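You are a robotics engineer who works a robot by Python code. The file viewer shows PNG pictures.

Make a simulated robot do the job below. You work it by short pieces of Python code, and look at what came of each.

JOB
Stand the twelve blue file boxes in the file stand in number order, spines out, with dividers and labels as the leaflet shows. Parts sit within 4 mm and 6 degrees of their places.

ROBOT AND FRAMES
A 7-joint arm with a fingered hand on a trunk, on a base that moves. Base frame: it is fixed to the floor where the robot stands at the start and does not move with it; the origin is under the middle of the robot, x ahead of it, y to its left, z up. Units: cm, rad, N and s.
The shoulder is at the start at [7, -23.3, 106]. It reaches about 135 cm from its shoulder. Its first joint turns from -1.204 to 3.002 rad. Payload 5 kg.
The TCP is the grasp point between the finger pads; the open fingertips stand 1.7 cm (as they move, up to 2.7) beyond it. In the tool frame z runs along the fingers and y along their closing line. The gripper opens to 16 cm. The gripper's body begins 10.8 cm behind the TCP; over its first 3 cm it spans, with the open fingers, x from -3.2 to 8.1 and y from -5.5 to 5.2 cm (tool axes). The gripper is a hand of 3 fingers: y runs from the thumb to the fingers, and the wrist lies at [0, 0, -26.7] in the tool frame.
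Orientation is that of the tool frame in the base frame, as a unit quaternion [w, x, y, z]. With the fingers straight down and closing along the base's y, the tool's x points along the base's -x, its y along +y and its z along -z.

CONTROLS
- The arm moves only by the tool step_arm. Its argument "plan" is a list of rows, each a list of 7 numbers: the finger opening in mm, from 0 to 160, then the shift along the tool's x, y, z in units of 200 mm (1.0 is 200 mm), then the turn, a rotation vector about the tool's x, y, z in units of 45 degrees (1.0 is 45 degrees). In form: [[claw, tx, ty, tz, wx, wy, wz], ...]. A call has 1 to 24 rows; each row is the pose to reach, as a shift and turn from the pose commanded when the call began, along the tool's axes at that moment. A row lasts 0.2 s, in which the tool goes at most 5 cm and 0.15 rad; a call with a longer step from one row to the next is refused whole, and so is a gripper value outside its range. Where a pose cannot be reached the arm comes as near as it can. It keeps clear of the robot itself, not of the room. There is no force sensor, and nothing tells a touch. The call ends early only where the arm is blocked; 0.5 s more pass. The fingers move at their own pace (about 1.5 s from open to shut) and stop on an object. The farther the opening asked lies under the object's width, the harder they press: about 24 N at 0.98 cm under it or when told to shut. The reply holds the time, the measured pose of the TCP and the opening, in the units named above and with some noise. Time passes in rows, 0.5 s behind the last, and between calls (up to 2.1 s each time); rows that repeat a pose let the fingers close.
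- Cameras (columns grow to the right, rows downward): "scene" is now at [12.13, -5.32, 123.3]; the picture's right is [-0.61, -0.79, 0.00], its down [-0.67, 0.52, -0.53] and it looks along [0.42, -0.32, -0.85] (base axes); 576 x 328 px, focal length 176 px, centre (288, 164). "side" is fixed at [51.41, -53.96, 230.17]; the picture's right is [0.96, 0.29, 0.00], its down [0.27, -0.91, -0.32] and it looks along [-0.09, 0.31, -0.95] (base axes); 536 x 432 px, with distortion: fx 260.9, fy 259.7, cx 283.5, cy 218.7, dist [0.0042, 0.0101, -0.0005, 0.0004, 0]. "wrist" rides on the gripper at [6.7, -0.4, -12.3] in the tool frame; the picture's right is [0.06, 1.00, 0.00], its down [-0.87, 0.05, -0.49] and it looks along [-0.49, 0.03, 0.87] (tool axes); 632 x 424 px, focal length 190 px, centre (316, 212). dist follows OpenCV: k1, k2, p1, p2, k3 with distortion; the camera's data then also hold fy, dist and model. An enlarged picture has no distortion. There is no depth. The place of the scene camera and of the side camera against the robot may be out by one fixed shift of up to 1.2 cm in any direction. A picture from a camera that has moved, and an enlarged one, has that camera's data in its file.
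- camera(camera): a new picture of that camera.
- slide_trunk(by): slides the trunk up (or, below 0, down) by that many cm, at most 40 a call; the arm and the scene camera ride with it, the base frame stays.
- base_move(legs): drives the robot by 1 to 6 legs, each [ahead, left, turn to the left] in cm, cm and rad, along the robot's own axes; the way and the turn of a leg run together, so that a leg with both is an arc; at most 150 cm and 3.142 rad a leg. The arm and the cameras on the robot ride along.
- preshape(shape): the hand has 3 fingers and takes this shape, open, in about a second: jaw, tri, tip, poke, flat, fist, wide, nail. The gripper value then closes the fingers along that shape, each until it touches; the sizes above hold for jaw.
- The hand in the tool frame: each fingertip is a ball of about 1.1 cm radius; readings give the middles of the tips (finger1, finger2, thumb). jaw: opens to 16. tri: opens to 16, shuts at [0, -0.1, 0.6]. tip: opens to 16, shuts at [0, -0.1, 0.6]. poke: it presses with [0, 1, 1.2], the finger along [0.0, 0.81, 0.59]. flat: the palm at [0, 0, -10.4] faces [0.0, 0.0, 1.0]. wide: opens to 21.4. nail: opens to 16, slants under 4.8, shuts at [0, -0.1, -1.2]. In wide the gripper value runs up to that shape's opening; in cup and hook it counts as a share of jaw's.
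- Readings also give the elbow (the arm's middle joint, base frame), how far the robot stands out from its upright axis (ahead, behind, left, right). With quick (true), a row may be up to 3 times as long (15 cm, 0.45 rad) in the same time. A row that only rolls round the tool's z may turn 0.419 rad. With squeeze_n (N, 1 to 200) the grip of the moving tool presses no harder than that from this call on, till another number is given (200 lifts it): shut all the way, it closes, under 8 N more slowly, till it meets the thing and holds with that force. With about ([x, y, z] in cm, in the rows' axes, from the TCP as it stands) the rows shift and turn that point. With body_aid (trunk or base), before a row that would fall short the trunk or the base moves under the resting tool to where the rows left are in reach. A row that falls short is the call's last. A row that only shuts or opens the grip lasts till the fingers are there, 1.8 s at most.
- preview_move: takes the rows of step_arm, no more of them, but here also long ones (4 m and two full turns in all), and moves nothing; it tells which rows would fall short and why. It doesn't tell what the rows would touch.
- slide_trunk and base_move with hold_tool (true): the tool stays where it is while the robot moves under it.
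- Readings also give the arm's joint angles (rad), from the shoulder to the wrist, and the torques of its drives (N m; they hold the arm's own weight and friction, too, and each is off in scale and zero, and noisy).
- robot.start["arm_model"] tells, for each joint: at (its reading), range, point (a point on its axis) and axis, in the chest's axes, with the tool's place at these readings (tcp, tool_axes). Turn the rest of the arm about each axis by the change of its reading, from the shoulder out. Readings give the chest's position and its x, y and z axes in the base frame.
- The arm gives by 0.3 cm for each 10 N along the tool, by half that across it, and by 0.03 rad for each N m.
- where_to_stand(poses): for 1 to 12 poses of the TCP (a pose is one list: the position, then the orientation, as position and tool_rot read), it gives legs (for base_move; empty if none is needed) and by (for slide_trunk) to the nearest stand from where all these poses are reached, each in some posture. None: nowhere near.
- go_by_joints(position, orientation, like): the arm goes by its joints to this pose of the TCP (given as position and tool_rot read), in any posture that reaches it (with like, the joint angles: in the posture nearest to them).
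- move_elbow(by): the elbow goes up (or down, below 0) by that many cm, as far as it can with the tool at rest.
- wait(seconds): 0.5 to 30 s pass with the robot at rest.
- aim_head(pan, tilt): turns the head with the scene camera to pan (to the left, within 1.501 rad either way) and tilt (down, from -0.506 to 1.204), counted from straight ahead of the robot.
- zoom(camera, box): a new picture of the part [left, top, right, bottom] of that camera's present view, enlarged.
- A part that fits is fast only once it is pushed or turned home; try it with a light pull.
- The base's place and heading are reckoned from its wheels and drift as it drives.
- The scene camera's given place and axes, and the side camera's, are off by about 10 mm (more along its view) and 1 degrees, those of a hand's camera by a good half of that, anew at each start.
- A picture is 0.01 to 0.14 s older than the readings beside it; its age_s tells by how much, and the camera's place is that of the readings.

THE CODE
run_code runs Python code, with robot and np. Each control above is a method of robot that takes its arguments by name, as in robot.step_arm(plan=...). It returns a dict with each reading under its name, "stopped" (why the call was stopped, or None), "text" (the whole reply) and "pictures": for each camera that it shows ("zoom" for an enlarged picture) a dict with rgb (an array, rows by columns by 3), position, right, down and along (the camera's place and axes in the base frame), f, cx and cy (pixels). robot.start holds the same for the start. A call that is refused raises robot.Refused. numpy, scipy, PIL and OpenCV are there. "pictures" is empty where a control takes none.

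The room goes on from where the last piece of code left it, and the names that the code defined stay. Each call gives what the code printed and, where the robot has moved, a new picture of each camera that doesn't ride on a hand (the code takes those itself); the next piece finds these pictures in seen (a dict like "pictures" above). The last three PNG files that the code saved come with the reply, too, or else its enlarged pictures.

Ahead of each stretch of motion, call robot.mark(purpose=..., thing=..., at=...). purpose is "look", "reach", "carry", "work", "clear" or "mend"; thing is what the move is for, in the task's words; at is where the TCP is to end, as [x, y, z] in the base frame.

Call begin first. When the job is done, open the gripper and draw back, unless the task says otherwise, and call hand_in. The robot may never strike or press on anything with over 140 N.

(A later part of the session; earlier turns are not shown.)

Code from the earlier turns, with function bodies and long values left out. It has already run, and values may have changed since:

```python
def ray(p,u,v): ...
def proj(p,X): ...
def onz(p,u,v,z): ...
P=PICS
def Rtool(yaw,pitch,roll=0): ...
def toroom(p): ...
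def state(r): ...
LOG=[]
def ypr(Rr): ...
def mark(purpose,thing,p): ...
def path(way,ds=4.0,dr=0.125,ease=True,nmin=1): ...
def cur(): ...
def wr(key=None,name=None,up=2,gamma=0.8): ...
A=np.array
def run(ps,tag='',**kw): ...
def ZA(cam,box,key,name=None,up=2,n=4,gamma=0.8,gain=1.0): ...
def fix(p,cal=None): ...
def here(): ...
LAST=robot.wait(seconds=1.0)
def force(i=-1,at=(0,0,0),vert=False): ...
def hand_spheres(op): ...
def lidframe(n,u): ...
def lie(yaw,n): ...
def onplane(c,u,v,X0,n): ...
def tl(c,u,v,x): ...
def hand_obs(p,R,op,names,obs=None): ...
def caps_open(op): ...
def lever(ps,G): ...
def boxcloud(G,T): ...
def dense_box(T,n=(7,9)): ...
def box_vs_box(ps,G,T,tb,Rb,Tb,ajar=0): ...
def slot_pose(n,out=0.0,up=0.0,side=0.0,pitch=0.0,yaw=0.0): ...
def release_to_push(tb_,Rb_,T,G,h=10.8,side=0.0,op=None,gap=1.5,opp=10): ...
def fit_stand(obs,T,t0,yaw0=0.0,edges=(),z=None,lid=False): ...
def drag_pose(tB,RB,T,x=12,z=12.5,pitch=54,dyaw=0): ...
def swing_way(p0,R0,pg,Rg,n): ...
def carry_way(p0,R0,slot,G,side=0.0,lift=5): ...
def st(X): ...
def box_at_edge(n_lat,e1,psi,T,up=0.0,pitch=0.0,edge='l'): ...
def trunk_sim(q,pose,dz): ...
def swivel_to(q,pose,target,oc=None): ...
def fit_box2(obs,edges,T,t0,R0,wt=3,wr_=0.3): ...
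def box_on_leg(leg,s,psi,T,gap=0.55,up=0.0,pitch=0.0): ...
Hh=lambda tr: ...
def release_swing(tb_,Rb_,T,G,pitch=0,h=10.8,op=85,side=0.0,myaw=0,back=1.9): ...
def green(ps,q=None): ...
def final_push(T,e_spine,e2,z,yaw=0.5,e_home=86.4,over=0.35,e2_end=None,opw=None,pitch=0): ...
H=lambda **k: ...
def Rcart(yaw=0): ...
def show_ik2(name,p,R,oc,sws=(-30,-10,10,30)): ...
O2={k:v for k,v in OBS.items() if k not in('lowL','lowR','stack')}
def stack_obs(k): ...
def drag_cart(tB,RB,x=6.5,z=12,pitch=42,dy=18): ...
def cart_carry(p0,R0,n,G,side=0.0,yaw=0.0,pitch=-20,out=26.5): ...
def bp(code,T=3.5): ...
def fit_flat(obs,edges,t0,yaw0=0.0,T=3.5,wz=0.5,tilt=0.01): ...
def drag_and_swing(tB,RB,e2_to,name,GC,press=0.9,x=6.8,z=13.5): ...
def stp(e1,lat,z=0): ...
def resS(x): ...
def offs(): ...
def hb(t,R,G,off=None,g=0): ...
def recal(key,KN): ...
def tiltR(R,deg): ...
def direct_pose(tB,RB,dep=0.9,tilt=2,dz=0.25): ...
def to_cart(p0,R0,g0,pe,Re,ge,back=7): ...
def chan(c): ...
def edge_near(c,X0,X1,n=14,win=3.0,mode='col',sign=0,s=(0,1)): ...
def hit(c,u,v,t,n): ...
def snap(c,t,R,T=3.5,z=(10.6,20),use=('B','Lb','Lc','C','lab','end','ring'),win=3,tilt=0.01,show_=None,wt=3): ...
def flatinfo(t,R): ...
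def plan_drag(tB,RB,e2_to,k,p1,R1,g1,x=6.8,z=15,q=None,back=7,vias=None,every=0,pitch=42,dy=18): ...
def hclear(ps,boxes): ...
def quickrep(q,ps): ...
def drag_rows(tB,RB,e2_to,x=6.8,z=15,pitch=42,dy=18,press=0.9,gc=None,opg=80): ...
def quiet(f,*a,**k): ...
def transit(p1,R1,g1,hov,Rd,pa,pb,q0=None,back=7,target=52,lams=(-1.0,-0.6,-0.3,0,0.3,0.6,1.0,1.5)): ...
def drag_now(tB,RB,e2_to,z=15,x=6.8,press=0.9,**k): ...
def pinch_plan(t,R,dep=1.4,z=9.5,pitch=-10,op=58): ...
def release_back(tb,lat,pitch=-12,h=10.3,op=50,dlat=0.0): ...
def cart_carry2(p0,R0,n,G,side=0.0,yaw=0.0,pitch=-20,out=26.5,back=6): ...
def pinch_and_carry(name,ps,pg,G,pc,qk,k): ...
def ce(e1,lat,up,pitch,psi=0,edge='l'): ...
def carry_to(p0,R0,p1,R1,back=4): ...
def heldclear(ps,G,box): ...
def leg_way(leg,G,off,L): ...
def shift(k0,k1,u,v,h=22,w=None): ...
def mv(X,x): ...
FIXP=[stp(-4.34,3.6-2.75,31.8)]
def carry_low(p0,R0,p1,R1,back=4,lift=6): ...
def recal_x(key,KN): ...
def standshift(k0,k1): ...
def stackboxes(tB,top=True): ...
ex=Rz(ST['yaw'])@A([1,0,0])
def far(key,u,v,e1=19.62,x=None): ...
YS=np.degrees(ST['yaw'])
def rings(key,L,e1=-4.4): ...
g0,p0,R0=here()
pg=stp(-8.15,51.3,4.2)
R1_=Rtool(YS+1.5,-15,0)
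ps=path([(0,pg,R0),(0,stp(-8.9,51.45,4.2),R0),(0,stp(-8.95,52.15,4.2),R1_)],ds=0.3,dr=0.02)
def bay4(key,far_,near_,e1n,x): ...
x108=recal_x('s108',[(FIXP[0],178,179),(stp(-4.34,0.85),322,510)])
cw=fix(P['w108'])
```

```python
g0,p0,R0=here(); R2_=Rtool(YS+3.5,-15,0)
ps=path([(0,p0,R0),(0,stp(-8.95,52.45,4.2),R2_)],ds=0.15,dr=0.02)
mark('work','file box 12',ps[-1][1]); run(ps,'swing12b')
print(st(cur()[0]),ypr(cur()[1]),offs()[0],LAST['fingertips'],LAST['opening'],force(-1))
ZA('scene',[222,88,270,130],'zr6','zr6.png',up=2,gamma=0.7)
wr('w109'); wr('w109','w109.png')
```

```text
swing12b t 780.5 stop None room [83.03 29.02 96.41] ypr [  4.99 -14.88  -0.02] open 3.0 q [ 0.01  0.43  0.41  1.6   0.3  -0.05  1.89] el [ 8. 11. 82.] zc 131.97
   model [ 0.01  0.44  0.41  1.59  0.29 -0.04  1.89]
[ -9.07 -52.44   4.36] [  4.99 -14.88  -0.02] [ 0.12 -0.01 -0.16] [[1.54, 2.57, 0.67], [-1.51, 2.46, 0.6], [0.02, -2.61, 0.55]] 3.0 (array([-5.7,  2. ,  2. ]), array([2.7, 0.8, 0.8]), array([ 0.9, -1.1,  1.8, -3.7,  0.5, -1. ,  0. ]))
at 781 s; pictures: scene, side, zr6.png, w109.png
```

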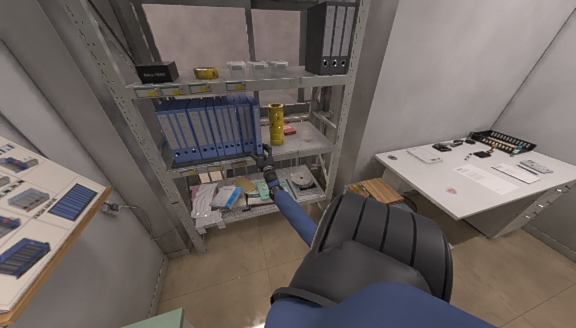

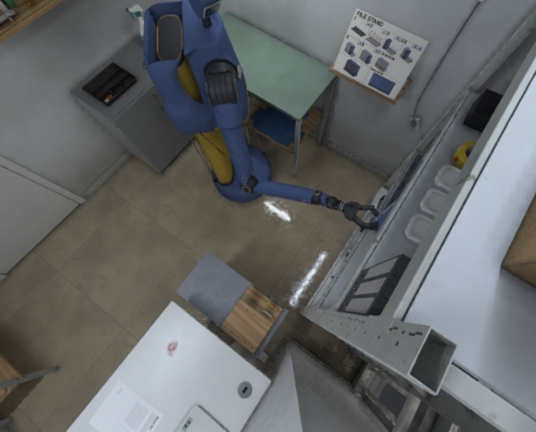

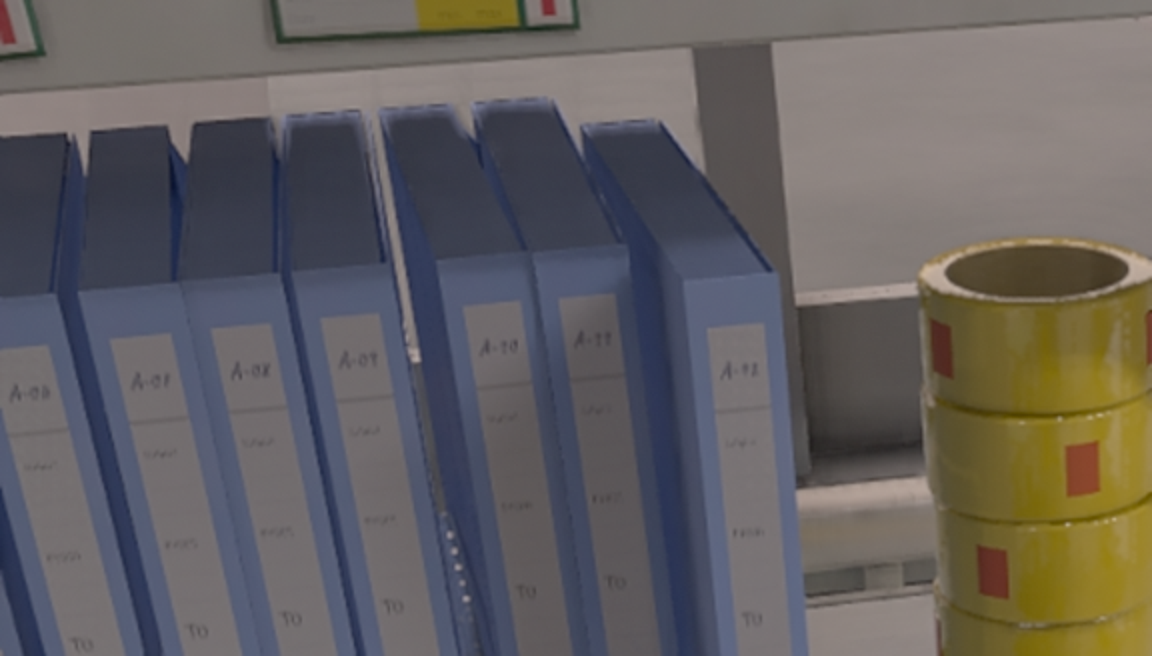

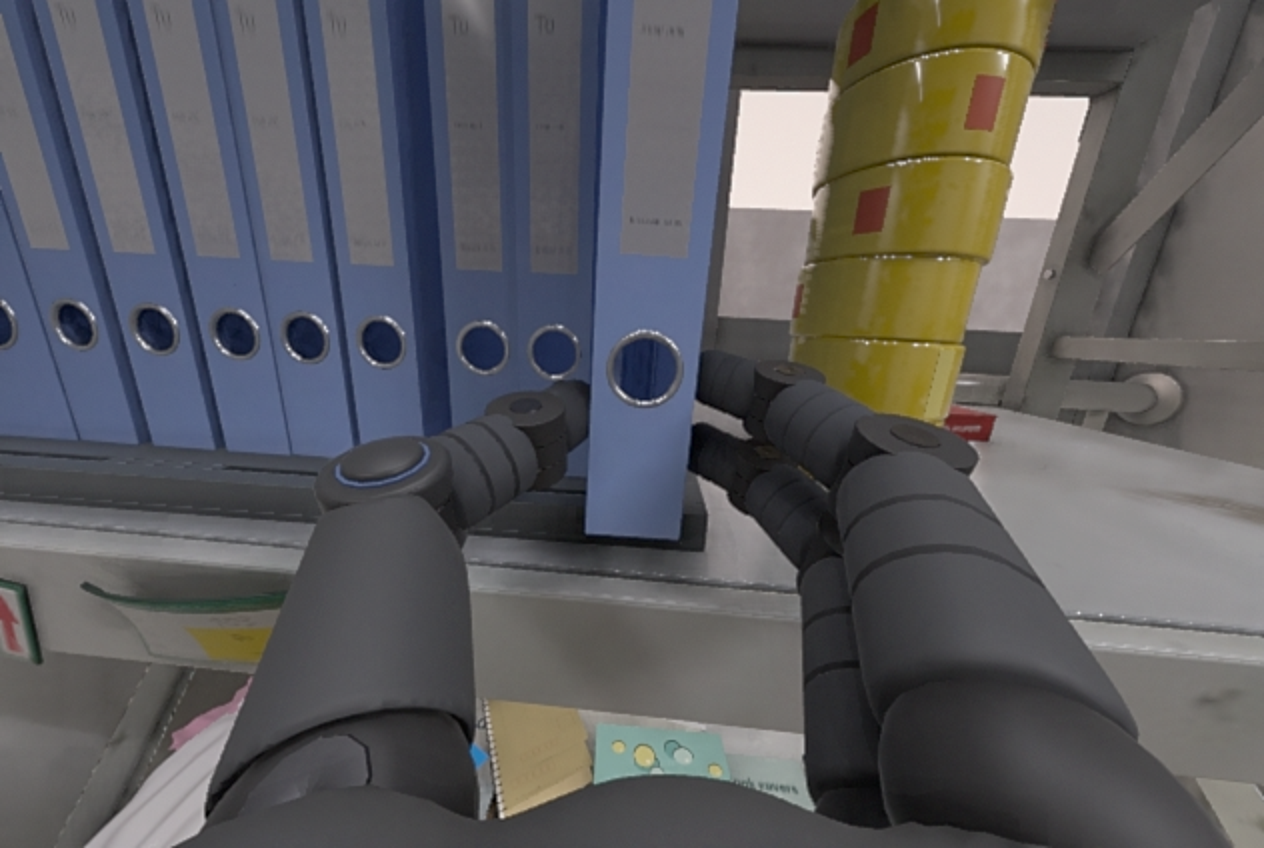

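```python
g0,p0,R0=here()
ps=path([(0,p0,R0),(0,stp(-7.45,52.4,4.2),R0)],ds=0.4)
mark('work','file box 12',ps[-1][1]); run(ps,'in12')
print(st(cur()[0]),ypr(cur()[1]),offs()[0],LAST['fingertips'],LAST['opening'],force(-1))
ZA('scene',[222,88,270,130],'zr7','zr7.png',up=2,gamma=0.7)
wr('w110'); wr('w110','w110.png')
```

```text
in12 t 782.2 stop None room [84.43 29.16 96.3 ] ypr [  5.08 -14.89  -0.11] open 3.0 q [ 0.03  0.44  0.41  1.57  0.29 -0.04  1.89] el [10. 12. 82.] zc 131.96
   model [ 0.04  0.45  0.41  1.55  0.29 -0.03  1.9 ]
[ -7.66 -52.34   4.25] [  5.08 -14.89  -0.11] [ 0.21 -0.06 -0.05] [[1.54, 2.57, 0.67], [-1.51, 2.46, 0.6], [0.02, -2.61, 0.55]] 3.0 (array([-6.6,  1.1, -0. ]), array([2.7, 0.8, 0.8]), array([ 2.8,  0.5,  1. , -2.5,  0.5, -0.4,  0. ]))
at 782 s; pictures: scene, side, zr7.png, w110.png
```

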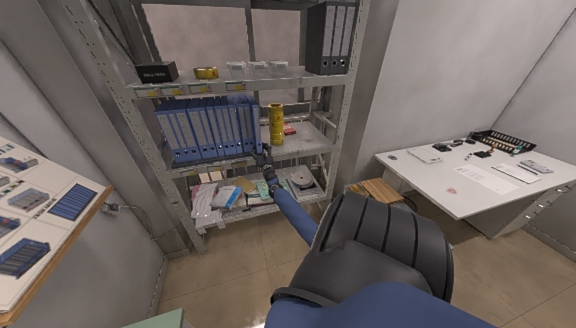

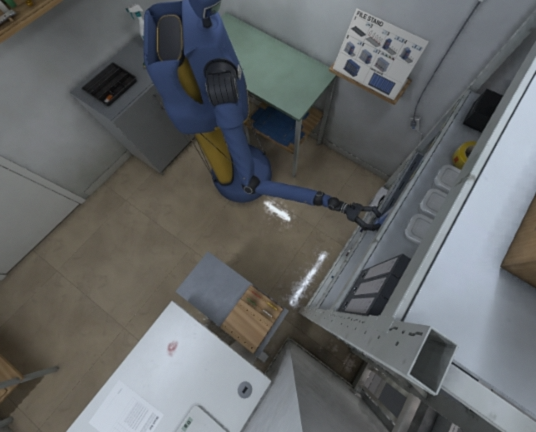

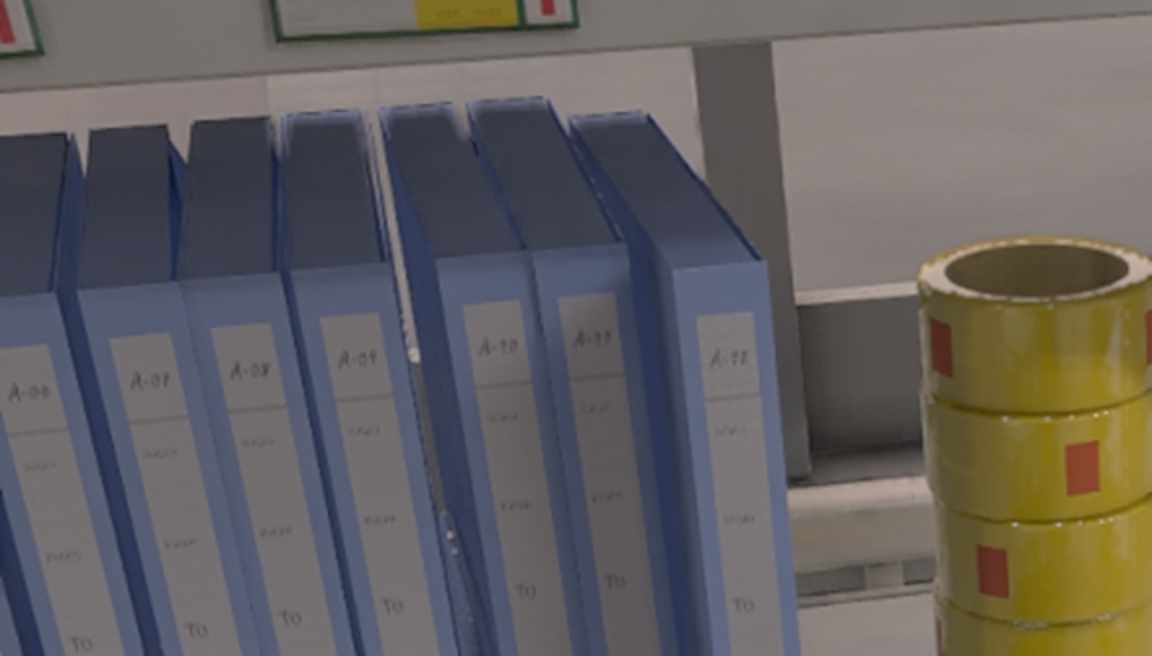

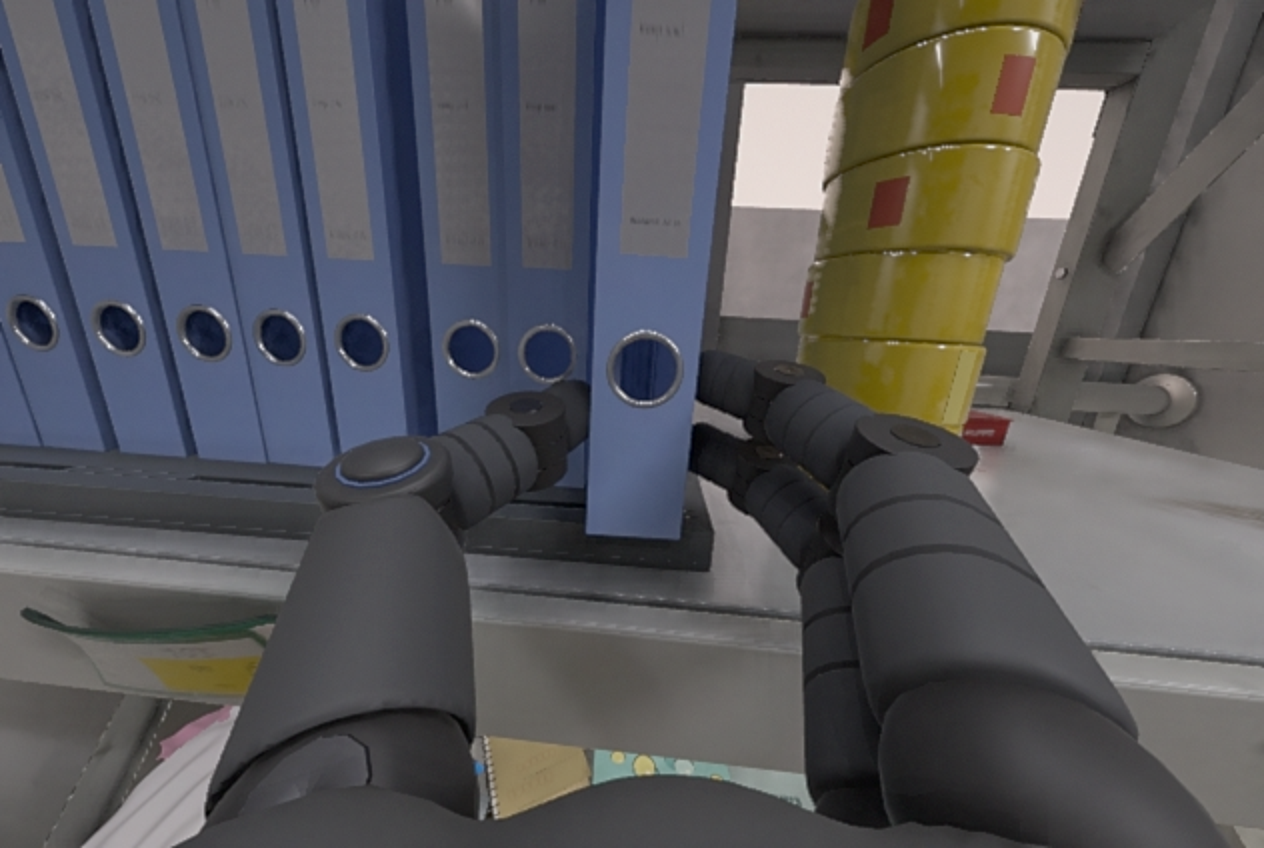

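```python
g0,p0,R0=here(); R3_=Rtool(YS+1.0,-15,0); pe=stp(-6.55,51.95,4.2)
ps=path([(0,p0,R0),(0,pe,R3_)],ds=0.4,dr=0.02)
mark('work','file box 12',pe); run(ps+[(46,pe,R3_)],'in12b')
pb=stp(-10.2,51.6,3.6)
pa=path([(46,pe,R3_),(46,pb,R3_)],ds=1.5)+[(0,pb,R3_)]
pc=path([(0,pb,R3_),(0,stp(-7.6,51.55,3.5),R3_)],ds=0.8,ease=(True,False))+path([(0,stp(-7.6,51.55,3.5),R3_),(0,stp(-6.4,51.55,3.5),R3_)],ds=0.4,ease=(False,True))
mark('work','file box 12',pc[-1][1]); run(pa+pc,'push12')
print(st(cur()[0]),ypr(cur()[1]),offs()[0],LAST['fingertips'],LAST['opening'],force(-1))
ZA('scene',[222,88,270,130],'zr8','zr8.png',up=2,gamma=0.7)
ZA('scene',[145,85,285,185],'s111','s111.png',up=2)
wr('w111'); wr('w111','w111.png')
```

```text
in12b t 784.0 stop None room [85.35 29.56 96.25] ypr [  2.62 -15.2   -0.24] open 4.55 q [ 0.07  0.43  0.4   1.55  0.33 -0.04  1.85] el [10. 14. 82.] zc 131.96
   model [ 0.08  0.43  0.4   1.53  0.32 -0.04  1.86]
push12 t 788.7 stop None room [85.52 30.11 95.72] ypr [  2.69 -15.2   -0.17] open 0.0 q [ 0.07  0.43  0.39  1.53  0.34 -0.03  1.85] el [11. 14. 82.] zc 131.96
   model [ 0.08  0.42  0.39  1.51  0.33 -0.03  1.85]
[ -6.54 -51.42   3.67] [  2.69 -15.2   -0.17] [ 0.14 -0.13 -0.17] [[1.48, 0.22, 0.41], [-1.58, 0.45, 0.34], [-0.03, -0.49, 0.19]] 0.0 (array([-1.5, -0.6,  0.8]), array([2.7, 0.8, 0.8]), array([ 1.8, -1.9, -1.8, -1.2, -0.1, -0.2,  0.1]))
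at 789 s; pictures: scene, side, zr8.png, s111.png, w111.png
```

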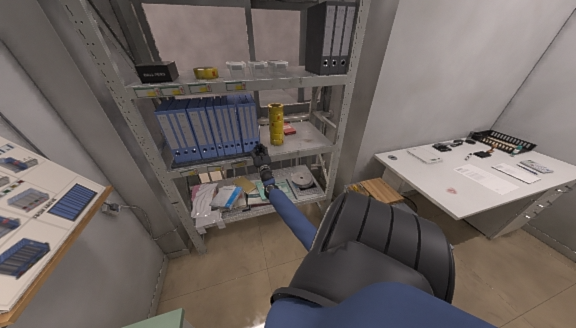

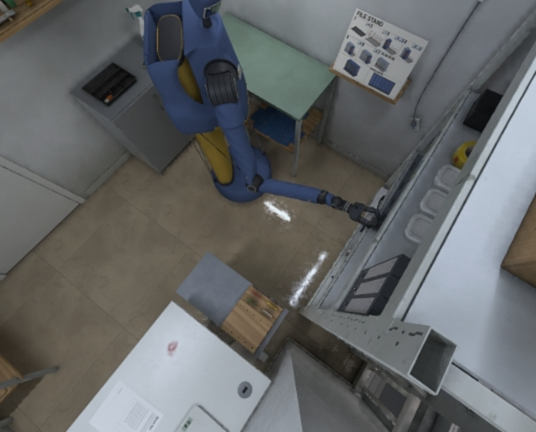

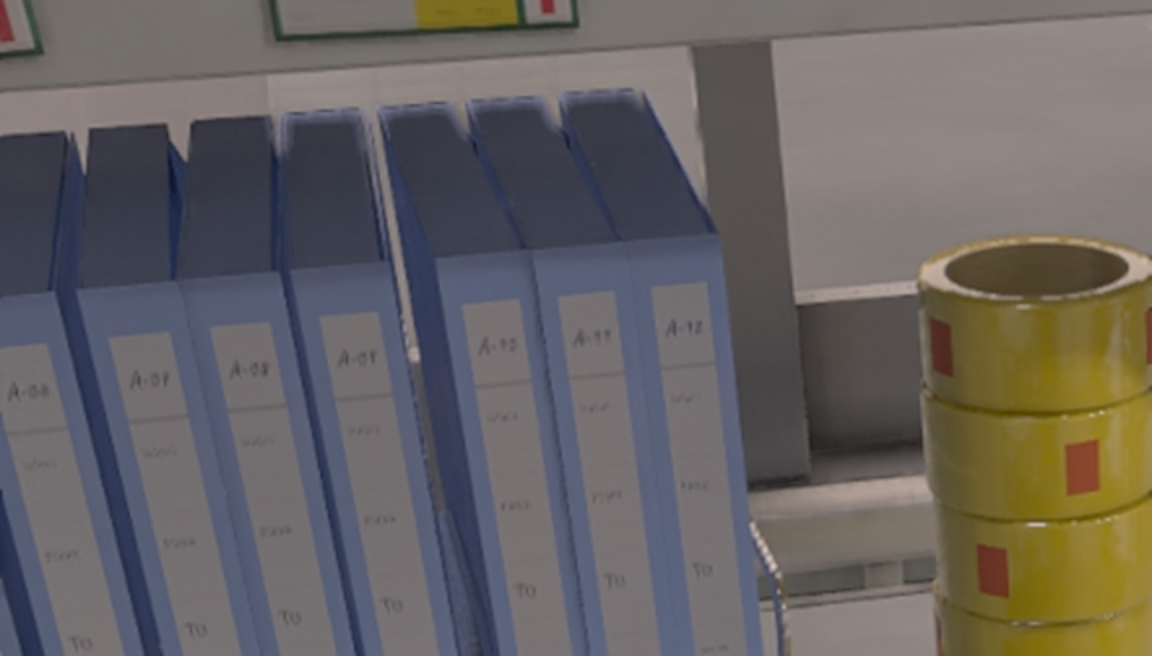

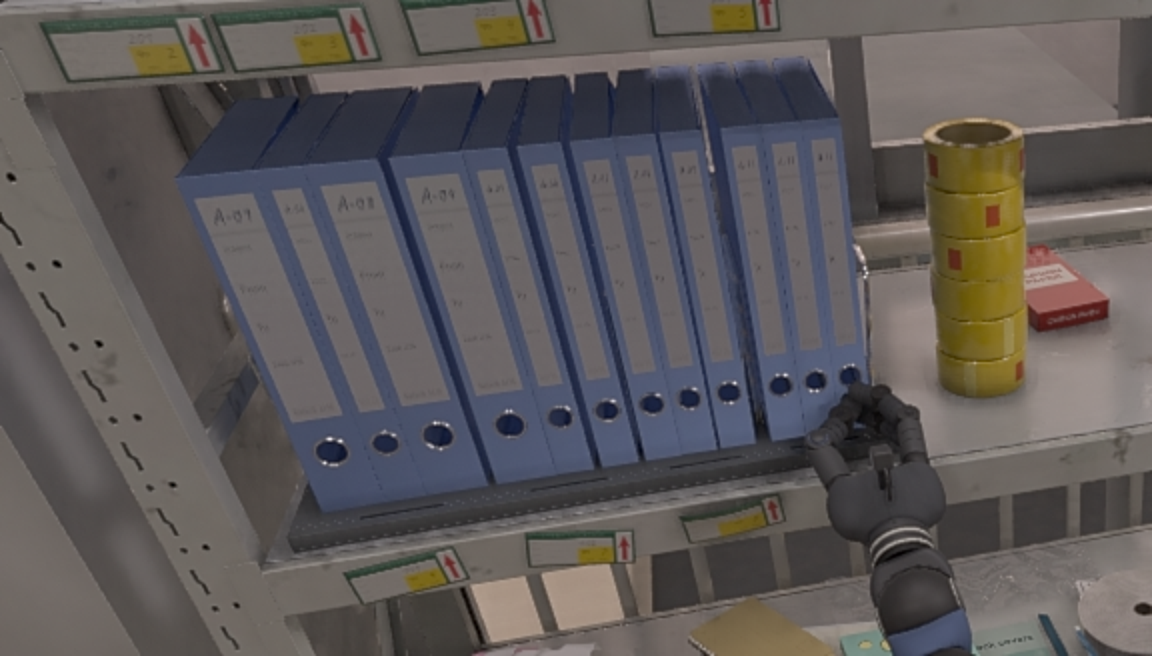

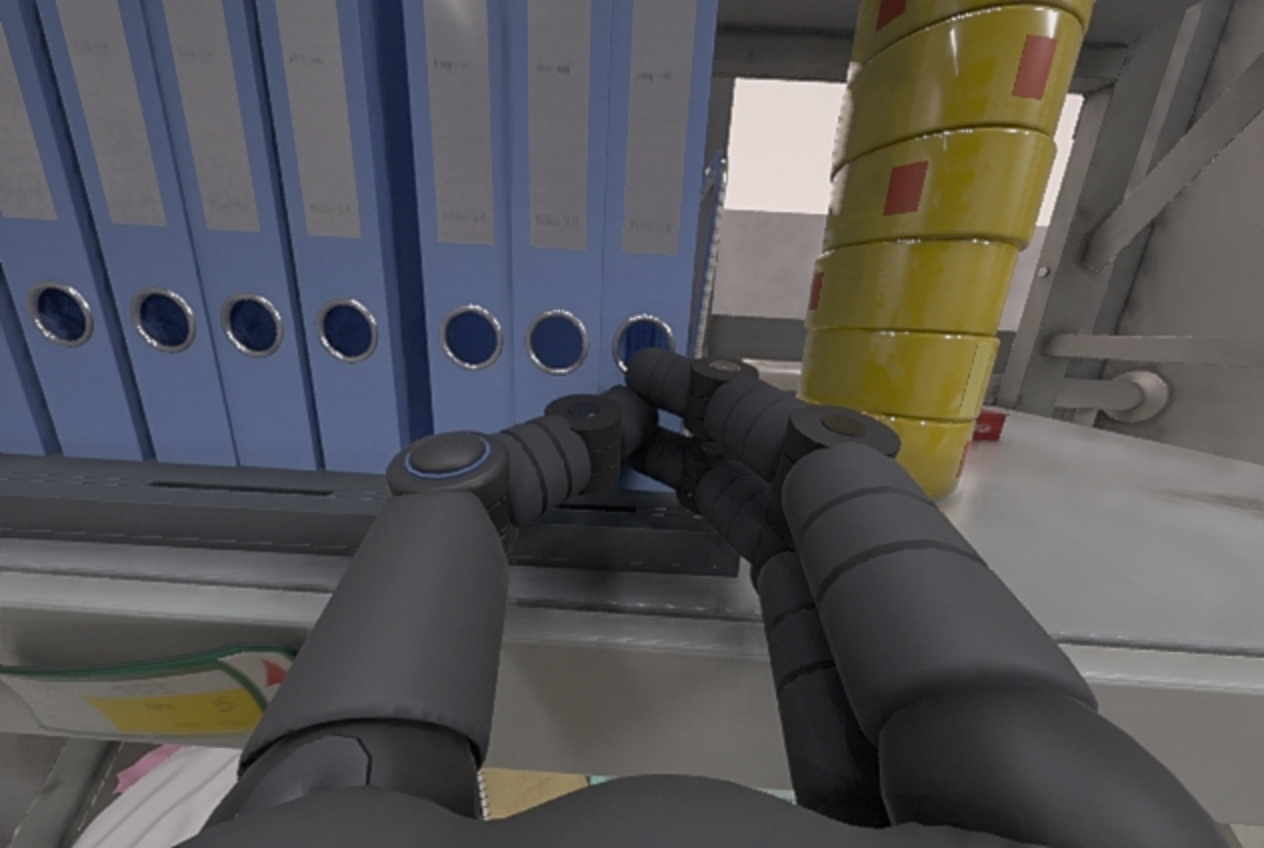

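```python
x111=recal_x('s111',[(FIXP[0],178,179),(stp(-4.34,0.85),321,510)])
bay4('zr8',{'10':(379,107),'11':(468,101),'12':(559,94),'12R':(642,89)},{'09R':(390,263),'10':(436,259),'11':(531,251),'11R':(623,242),'12R':(720,234)},-4.38,x111)
rings('w111',{'06':(60,314),'07':(163,319),'08':(252,325),'09':(347,330),'10':(471,337),'11':(557,342),'12':(644,346)})
cw=fix(P['w111']); print('slot3',st(onz(cw,150/2,485/2,92.05)),st(onz(cw,333/2,493/2,92.05)),'slot4 R',st(onz(cw,636/2,510/2,92.05)))
ZA('scene',[240,115,266,145],'zd5','zd5.png',up=2,gamma=0.7)
ZA('scene',[160,122,186,152],'zd1','zd1.png',up=2,gamma=0.6)
ZA('wrist',[320,50,400,200],'zw5','zw5.png',up=2,gamma=0.6)
```

```text
10 far [ 19.62 -42.04  32.12]
11 far [ 19.62 -45.84  32.12]
12 far [ 19.62 -49.79  32.15]
12R far [ 19.62 -53.45  32.12]
09R near [ -4.38 -40.91  32.13]
10 near [ -4.38 -42.56  32.13]
11 near [ -4.38 -46.    32.14]
11R near [ -4.38 -49.4   32.19]
12R near [ -4.38 -53.04  32.19]
06 [ -4.4  -27.67   6.09]
07 [ -4.4  -31.84   6.15]
08 [ -4.4  -35.43   6.13]
09 [ -4.4  -39.28   6.16]
10 [ -4.4  -44.31   6.18]
11 [ -4.4  -47.81   6.2 ]
12 [ -4.4  -51.35   6.25]
slot3 [ -6.8  -32.76   0.  ] [ -6.56 -39.58   0.  ] slot4 R [ -6.47 -51.41   0.  ]
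at 789 s; pictures: zd5.png, zd1.png, zw5.png
```

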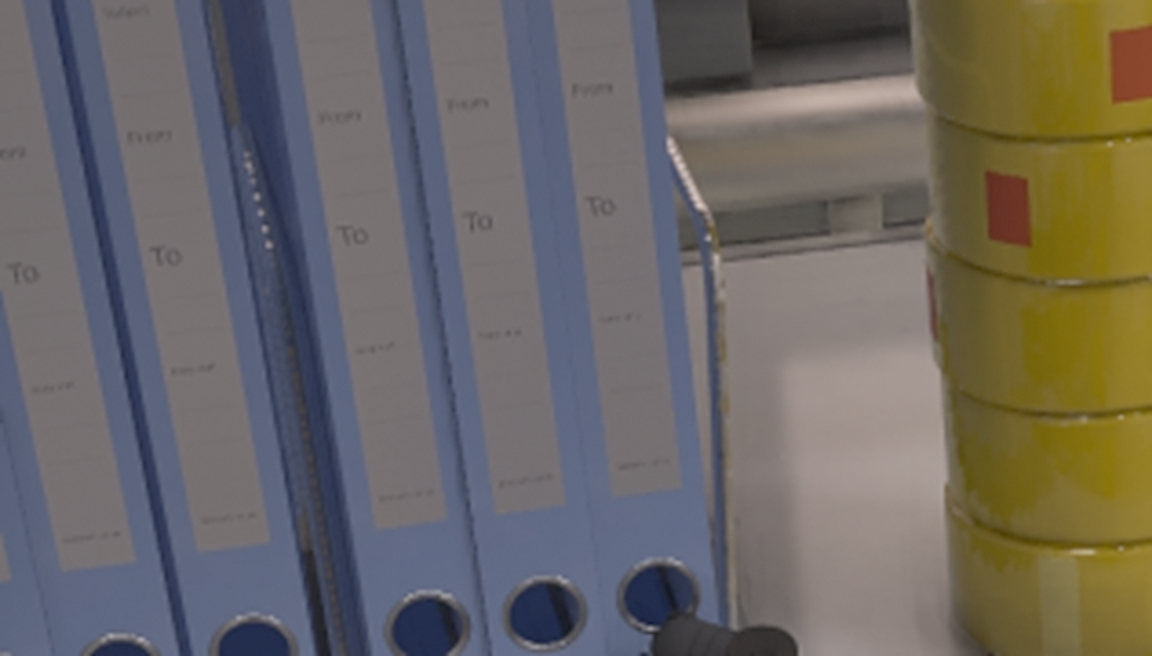

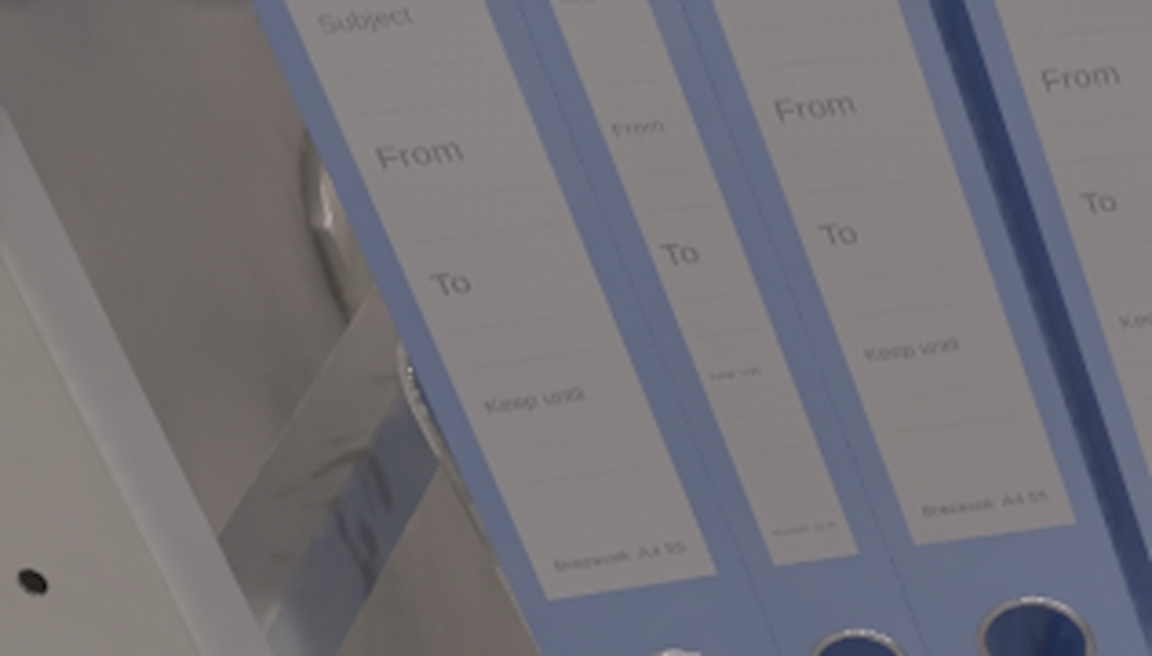

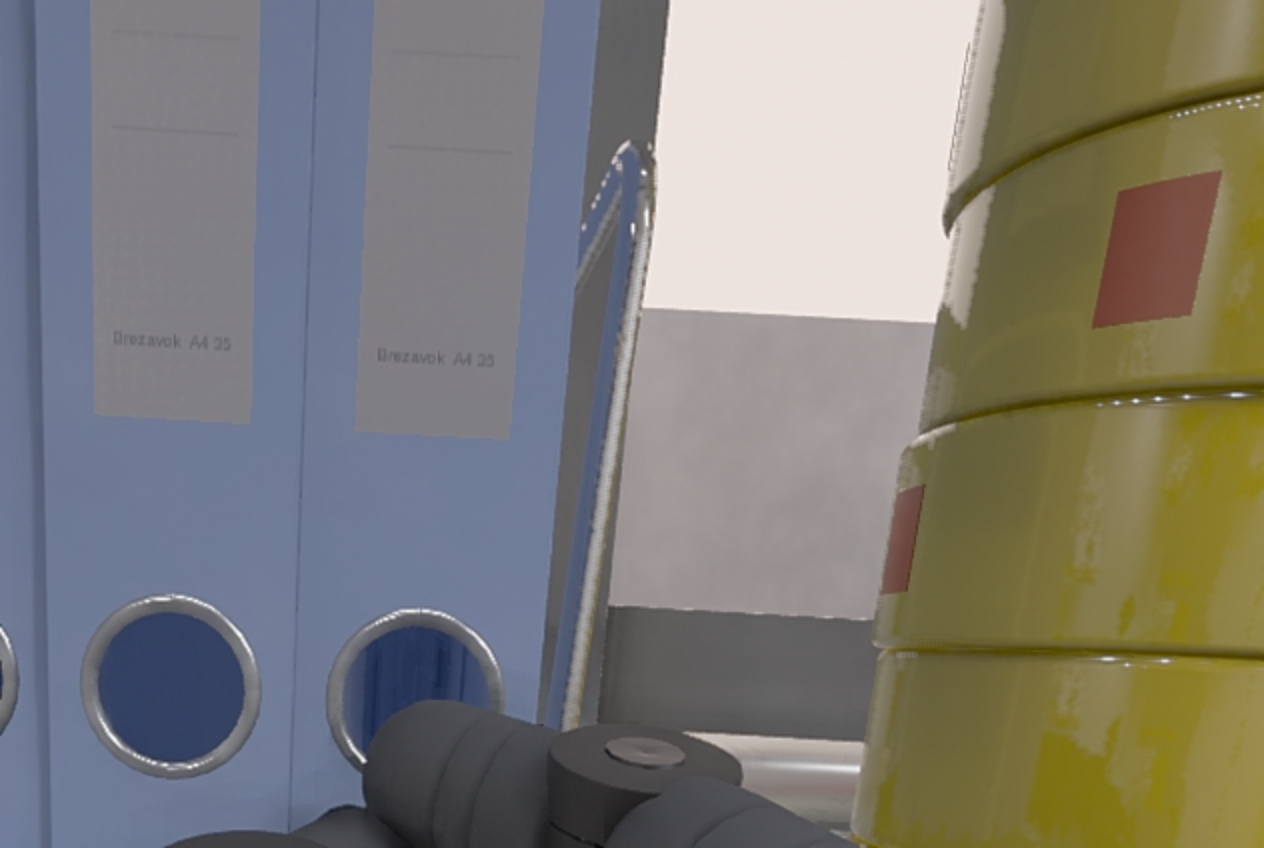

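```python
c5=fix(P['zw5'])
for u,v in [(637,220),(605,470),(569,720)]: print('d5 wrist',st(hit(c5,u,v,stp(0,0),ex)))
print('width',st(hit(c5,590,470,stp(0,0),ex)),st(hit(c5,621,470,stp(0,0),ex)),'top',st(hit(c5,630,142,stp(1,0),ex)))
for u,v in [(598,2),(541,700)]: print('12 R edge',st(hit(c5,u,v,stp(-4.4,0),ex)))
for u,v in [(714,270),(720,450),(726,620)]: print('d5 scene',far('zd5',u,v,0,x=x111))
for u,v in [(412,400),(445,465),(490,550)]: print('d1 scene',far('zd1',u,v,0,x=x111))
for u,v in [(253,0),(540,656)]: print('01 L edge',far('zd1',u,v,-4.38,x=x111))
for u,v in [(277,290),(305,480),(335,650)]: print('d4 scene',far('zd5',u,v,0,x=x111))
```

```text
d5 wrist [  0.   -54.58  14.02]
d5 wrist [  0.   -54.47  10.12]
d5 wrist [  0.   -54.28   5.79]
width [  0.   -54.21  10.11] [  0.   -54.75  10.14] top [  1.   -54.5   15.55]
12 R edge [ -4.4  -53.03  14.83]
12 R edge [ -4.4  -53.13   6.29]
d5 scene [ -0.   -54.74  14.91]
d5 scene [ -0.   -54.4    8.94]
d5 scene [ -0.   -54.07   2.98]
d1 scene [-0.    1.16 13.81]
d1 scene [-0.    1.05 11.81]
d1 scene [-0.    0.86  9.14]
01 L edge [-4.38 -0.73 26.49]
01 L edge [-4.38 -0.79  7.92]
d4 scene [  0.   -41.82  15.9 ]
d4 scene [ -0.   -41.73   9.74]
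d4 scene [ -0.   -41.8    3.87]
at 789 s; pictures: none, as the robot has not moved
```

```python
for i,(tag,r) in enumerate(LOG):
    if r['time_s']>420: break
    if any(s in tag.lower() for s in ('press','seat','push','home','pull','ins','down','rel','wig')):
        p,R=state(r)
        try: f=force(i,vert=True)[0]
        except Exception as e: f=None
        print(i,tag,r['time_s'],toroom(p).round(2),r['opening'],f)
```

```text
3 elbow down 21.1 [ 72.34  41.43 104.96] 4.0 [0.1]
15 insert1 49.5 [90.95 51.53 99.02] 0.26 [5.7]
16 pull1 51.0 [91.12 51.41 99.52] 0.28 [-0.6]
17 press1 52.4 [91.36 51.42 97.37] 0.01 [7.5]
26 seat1 62.7 [90.7  51.54 98.12] 0.14 [-0.]
37 laydown 89.5 [ 55.98 -46.56  68.06] 2.25 [0.]
38 laydown2 91.9 [ 54.32 -44.22  62.98] 2.3 [-0.1]
39 release 93.6 [ 54.45 -46.44  63.27] 6.28 [-2.7]
40 setdown 95.2 [ 54.45 -47.15  61.52] 6.2 [-0.3]
65 insert 157.4 [ 98.74  26.75 105.65] 0.0 [-0.2]
77 down 237.7 [ 97.22  83.67 105.96] 0.0 [-0.4]
87 down 296.6 [ 98.46  65.14 106.48] 0.01 [-0.6]
99 down 347.4 [ 98.64  39.26 106.61] 0.0 [-1.]
105 press 358.5 [96.45 63.57 61.18] 7.86 [7.6]
116 release 01 408.4 [ 70.53  78.04 102.68] 1.19 [0.3]
117 push 01 411.3 [ 84.88  78.4  102.85] 0.51 [1.9]
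at 789 s; pictures: none, as the robot has not moved
```

```python
for i,(tag,r) in enumerate(LOG[:106]):
    if i<12: continue
    p,R=state(r)
    try: f=force(i,vert=True)[0]
    except Exception as e: f=None
    print(i,tag,r['time_s'],toroom(p).round(2),r['opening'],r['shape'],f)
```

```text
12 head 44.8 [ 73.55  52.23 108.11] 0.26 jaw [-0.7]
13 hover1 46.8 [ 91.12  51.79 101.92] 0.26 jaw [-0.9]
14 align1 48.1 [ 91.07  51.45 100.5 ] 0.26 jaw [-1.]
15 insert1 49.5 [90.95 51.53 99.02] 0.26 jaw [5.7]
16 pull1 51.0 [91.12 51.41 99.52] 0.28 jaw [-0.6]
17 press1 52.4 [91.36 51.42 97.37] 0.01 jaw [7.5]
18 mend1 53.2 [91.4  51.46 97.42] 0.01 jaw [3.3]
19 mend2 54.4 [91.95 51.58 97.44] 0.01 jaw [1.]
20 open 55.4 [91.92 51.58 97.43] 1.99 jaw [-0.3]
21 regrip 57.1 [90.19 51.54 98.22] 2.0 jaw [-0.6]
22 close1b 58.4 [90.22 51.55 98.22] 0.14 jaw [0.5]
23 swing1 59.8 [90.3  51.65 98.47] 0.14 jaw [-0.7]
24 swing2 60.8 [90.39 51.7  98.64] 0.14 jaw [-0.2]
25 swing3 61.6 [90.45 51.43 98.8 ] 0.14 jaw [-0.2]
26 seat1 62.7 [90.7  51.54 98.12] 0.14 jaw [-0.]
27 open1 63.9 [90.74 51.66 98.11] 2.13 jaw [0.2]
28 back1 65.1 [ 85.06  53.48 100.18] 2.26 jaw [0.4]
29 toRack2 70.4 [ 54.81 -23.98  71.18] 2.28 jaw [1.3]
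30 at 72.8 [ 56.09 -50.06  65.5 ] 1.85 jaw [0.6]
31 close 73.9 [ 56.03 -50.03  65.48] 0.11 jaw [1.3]
32 lift 75.4 [ 55.89 -49.87  70.96] 0.0 jaw [0.3]
33 regrip 78.0 [ 55.92 -44.95  67.73] 2.22 jaw [-0.2]
34 raise 80.2 [ 59.29 -47.78  72.14] 2.26 jaw [-0.5]
35 raise2 81.6 [ 60.13 -49.24  73.21] 2.26 jaw [0.1]
36 slide 84.8 [ 59.67 -45.    70.11] 2.28 jaw [-0.4]
37 laydown 89.5 [ 55.98 -46.56  68.06] 2.25 jaw [0.]
38 laydown2 91.9 [ 54.32 -44.22  62.98] 2.3 jaw [-0.1]
39 release 93.6 [ 54.45 -46.44  63.27] 6.28 jaw [-2.7]
40 setdown 95.2 [ 54.45 -47.15  61.52] 6.2 jaw [-0.3]
41 topinch 97.1 [ 57.39 -43.6   62.15] 2.17 jaw [-0.6]
42 close 98.4 [ 57.4  -43.6   62.16] 0.1 jaw [1.8]
43 lift 99.8 [ 57.64 -43.73  64.72] 0.12 jaw [0.1]
44 lift 101.5 [ 58.11 -43.66  68.5 ] 0.13 jaw [-0.3]
45 lift 103.0 [ 57.87 -43.63  71.42] 0.13 jaw [-0.2]
46 tighten 103.6 [ 57.87 -43.63  71.39] 0.03 jaw [1.]
47 upright 108.1 [ 56.63 -33.67  84.24] 0.0 jaw [-0.2]
48 nail 109.0 [ 56.61 -33.69  84.29] 15.88 nail [0.2]
49 nail14 112.3 [ 56.61 -33.69  84.29] 1.42 nail [0.3]
50 jaw 113.2 [ 56.6  -33.7   84.29] 15.73 jaw [1.4]
51 pre 116.7 [ 54.75 -36.05  62.8 ] 2.0 jaw [1.]
52 at 117.8 [ 55.14 -37.73  61.82] 2.01 jaw [0.2]
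53 close 119.1 [ 55.1  -37.74  61.82] 0.02 jaw [-0.]
54 deeper 120.8 [ 55.2  -38.    61.54] 1.29 jaw [0.7]
55 deeper 121.3 [ 55.35 -38.44  61.35] 1.28 jaw [1.4]
56 close 122.4 [ 55.33 -38.45  61.31] 0.12 jaw [0.5]
57 up1 125.6 [ 55.22 -41.22  72.87] 0.12 jaw [-0.2]
58 up2 127.3 [ 56.07 -40.3   73.21] 0.09 jaw [-1.]
59 liftoff 128.8 [ 55.95 -40.4   76.26] 0.0 jaw [-1.1]
60 centre 132.0 [ 55.07 -40.31  74.16] 0.0 jaw [-0.7]
61 hang 133.7 [ 55.29 -39.8   78.66] 0.0 jaw [0.1]
62 carry2 139.0 [ 87.56  27.91 110.41] 0.0 jaw [0.2]
63 hover2 141.0 [ 98.73  26.18 108.76] 0.0 jaw [-0.3]
64 align 152.5 [ 98.85  26.77 107.73] 0.0 jaw [-0.1]
65 insert 157.4 [ 98.74  26.75 105.65] 0.0 jaw [-0.2]
66 lower 163.6 [ 98.93  26.5  103.53] 0.0 jaw [0.2]
67 out 171.9 [ 87.87  28.38 103.35] 3.09 jaw [-0.2]
68 to rack 177.1 [ 65.87 -44.24  71.07] 3.1 jaw [0.2]
69 thread 179.2 [ 67.7  -57.07  70.48] 0.6 jaw [0.4]
70 shut 179.9 [ 67.61 -57.05  70.62] 0.0 jaw [-0.2]
71 lift 182.6 [ 67.54 -57.13  77.96] 0.0 jaw [-1.3]
72 carry1 187.4 [ 57.06 -12.53 108.06] 0.0 jaw [-0.4]
73 base 191.8 [ 71.15  20.24 108.08] 0.0 jaw [-0.9]
74 carry2 197.6 [ 96.87  83.26 109.59] 0.0 jaw [-0.5]
75 wait 203.9 [ 96.9   83.31 109.54] 0.0 jaw [-0.]
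76 align 230.2 [ 97.37  83.79 107.32] 0.0 jaw [-1.5]
77 down 237.7 [ 97.22  83.67 105.96] 0.0 jaw [-0.4]
78 uncover 239.3 [ 97.29  81.77 106.95] 4.05 jaw [1.1]
79 nudge 240.8 [ 97.21  80.05 108.37] 4.05 jaw [0.7]
80 nudge 242.1 [ 97.26  79.45 108.19] 4.05 jaw [0.4]
81 to rack 248.1 [59.83 -7.72 88.02] 2.69 jaw [0.6]
82 to rack 250.6 [ 51.2  -44.64  72.14] 2.69 jaw [0.6]
83 thread 253.2 [ 50.01 -57.81  71.79] 0.01 jaw [-1.]
84 lift 257.7 [ 51.16 -57.86  79.09] 0.01 jaw [0.3]
85 carry 264.0 [ 98.57  64.79 109.56] 0.01 jaw [-0.4]
86 align 284.9 [ 98.51  64.95 108.08] 0.01 jaw [-0.9]
87 down 296.6 [ 98.46  65.14 106.48] 0.01 jaw [-0.6]
88 lower 298.2 [ 98.51  64.88 104.47] 0.01 jaw [0.6]
89 out 301.8 [ 87.89  66.29 104.54] 3.2 jaw [1.]
90 to rack 303.6 [ 80.83  62.48 105.63] 3.14 jaw [1.5]
91 to rack 304.1 [ 81.    62.25 105.56] 3.16 jaw [0.9]
92 off 305.2 [ 83.53  60.1  108.48] 3.16 jaw [-0.]
93 to rack 311.1 [ 47.26 -43.83  71.9 ] 2.87 jaw [0.1]
94 thread 313.9 [ 45.24 -57.67  71.83] 0.0 jaw [0.8]
95 lift 317.1 [ 46.67 -57.74  79.02] 0.0 jaw [-0.6]
96 carry 323.0 [ 99.1   38.66 109.72] 0.0 jaw [-0.6]
97 align 338.7 [ 98.44  39.11 108.15] 0.0 jaw [-0.6]
98 align 342.7 [ 98.63  39.42 108.03] 0.0 jaw [-0.3]
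99 down 347.4 [ 98.64  39.26 106.61] 0.0 jaw [-1.]
100 lower 348.6 [ 98.73  39.27 104.61] 0.0 jaw [0.3]
101 out 350.0 [ 87.79  41.09 104.38] 3.2 jaw [0.1]
102 to low 354.0 [77.97 47.8  71.16] 8.41 jaw [-0.]
103 elbow 355.3 [78.01 47.77 71.12] 8.42 jaw [0.1]
104 over lid 357.3 [96.63 63.98 63.2 ] 8.4 jaw [0.]
105 press 358.5 [96.45 63.57 61.18] 7.86 jaw [7.6]
at 789 s; pictures: none, as the robot has not moved
```

```python
ZA('scene',[0,232,64,284],'lf1','lf1.png',up=2,n=8,gamma=0.8)
ZA('scene',[0,150,112,240],'lf2','lf2.png',up=2,n=8,gamma=0.8)
for k in ['leaf2','leaf3','lf1']: print(k,P[k]['f'],P[k]['rgb'].shape,toroom(A(P[k]['position'])))
print(O2['leaf1'],O2['leaf2'])
```

```text
leaf2 2588.9 (434, 536, 3) [ 65.57 -35.43 230.17]
leaf3 2009.8 (434, 536, 3) [ 65.57 -35.43 230.17]
lf1 1109.3 (328, 576, 3) [-17.66  38.8  153.3 ]
([8, 99, 105], [56, 125, 120]) ([8, 104, 118], [56, 125, 150])
at 789 s; pictures: lf1.png, lf2.png
```

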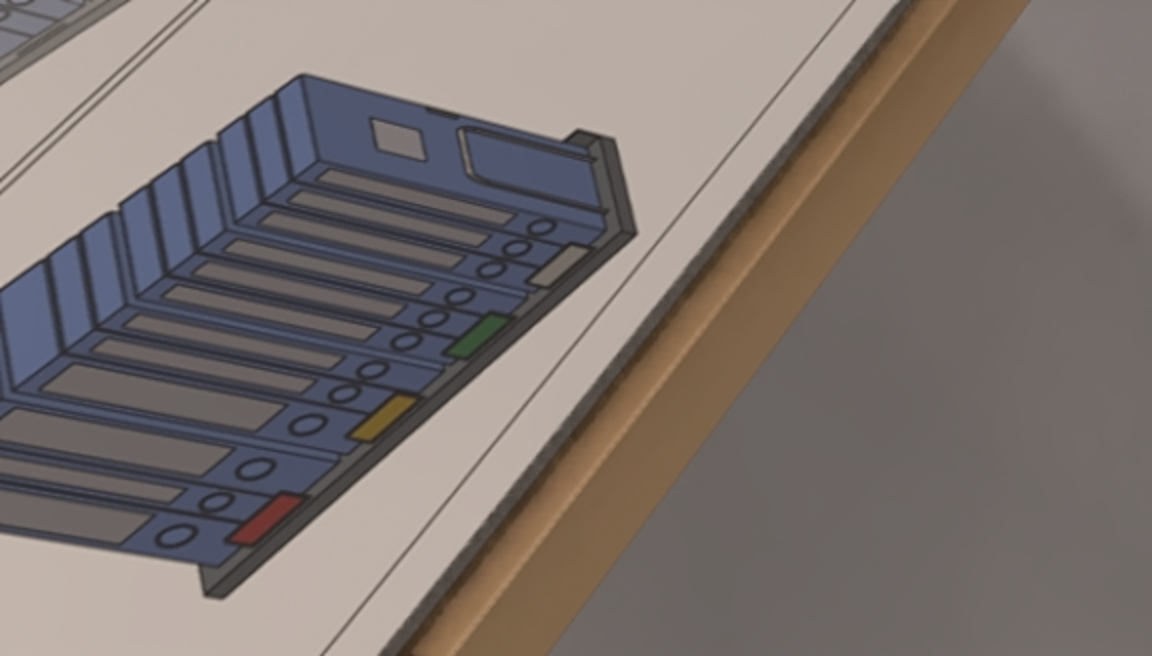

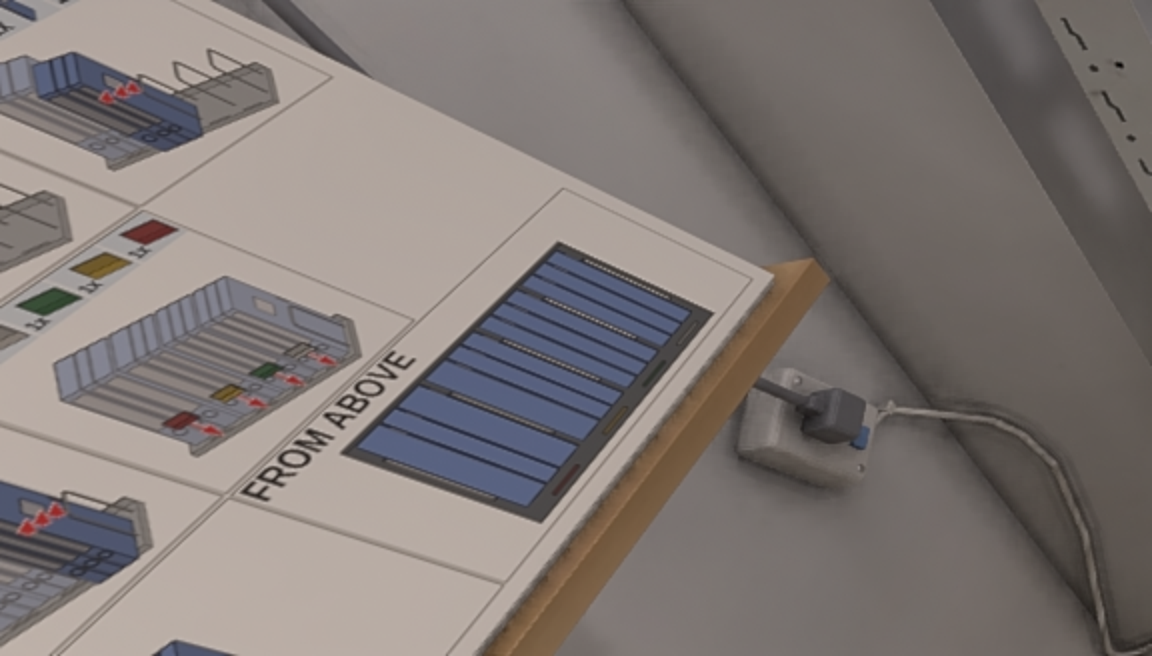

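```python
sc=robot.camera(camera='scene')['pictures']['scene']
o,d=ray(P['lf1'],465/2,165/2); u,v=proj(sc,o+d*80)[0]; print(u,v)
ZA('scene',[u-15,v-9,u+15,v+9],'lf3','lf3.png',up=2,n=10,gamma=0.8); print(P['lf3']['f'])
```

```text
36.81169205805455 245.09191381952593
2813.9
at 789 s; pictures: lf3.png
```

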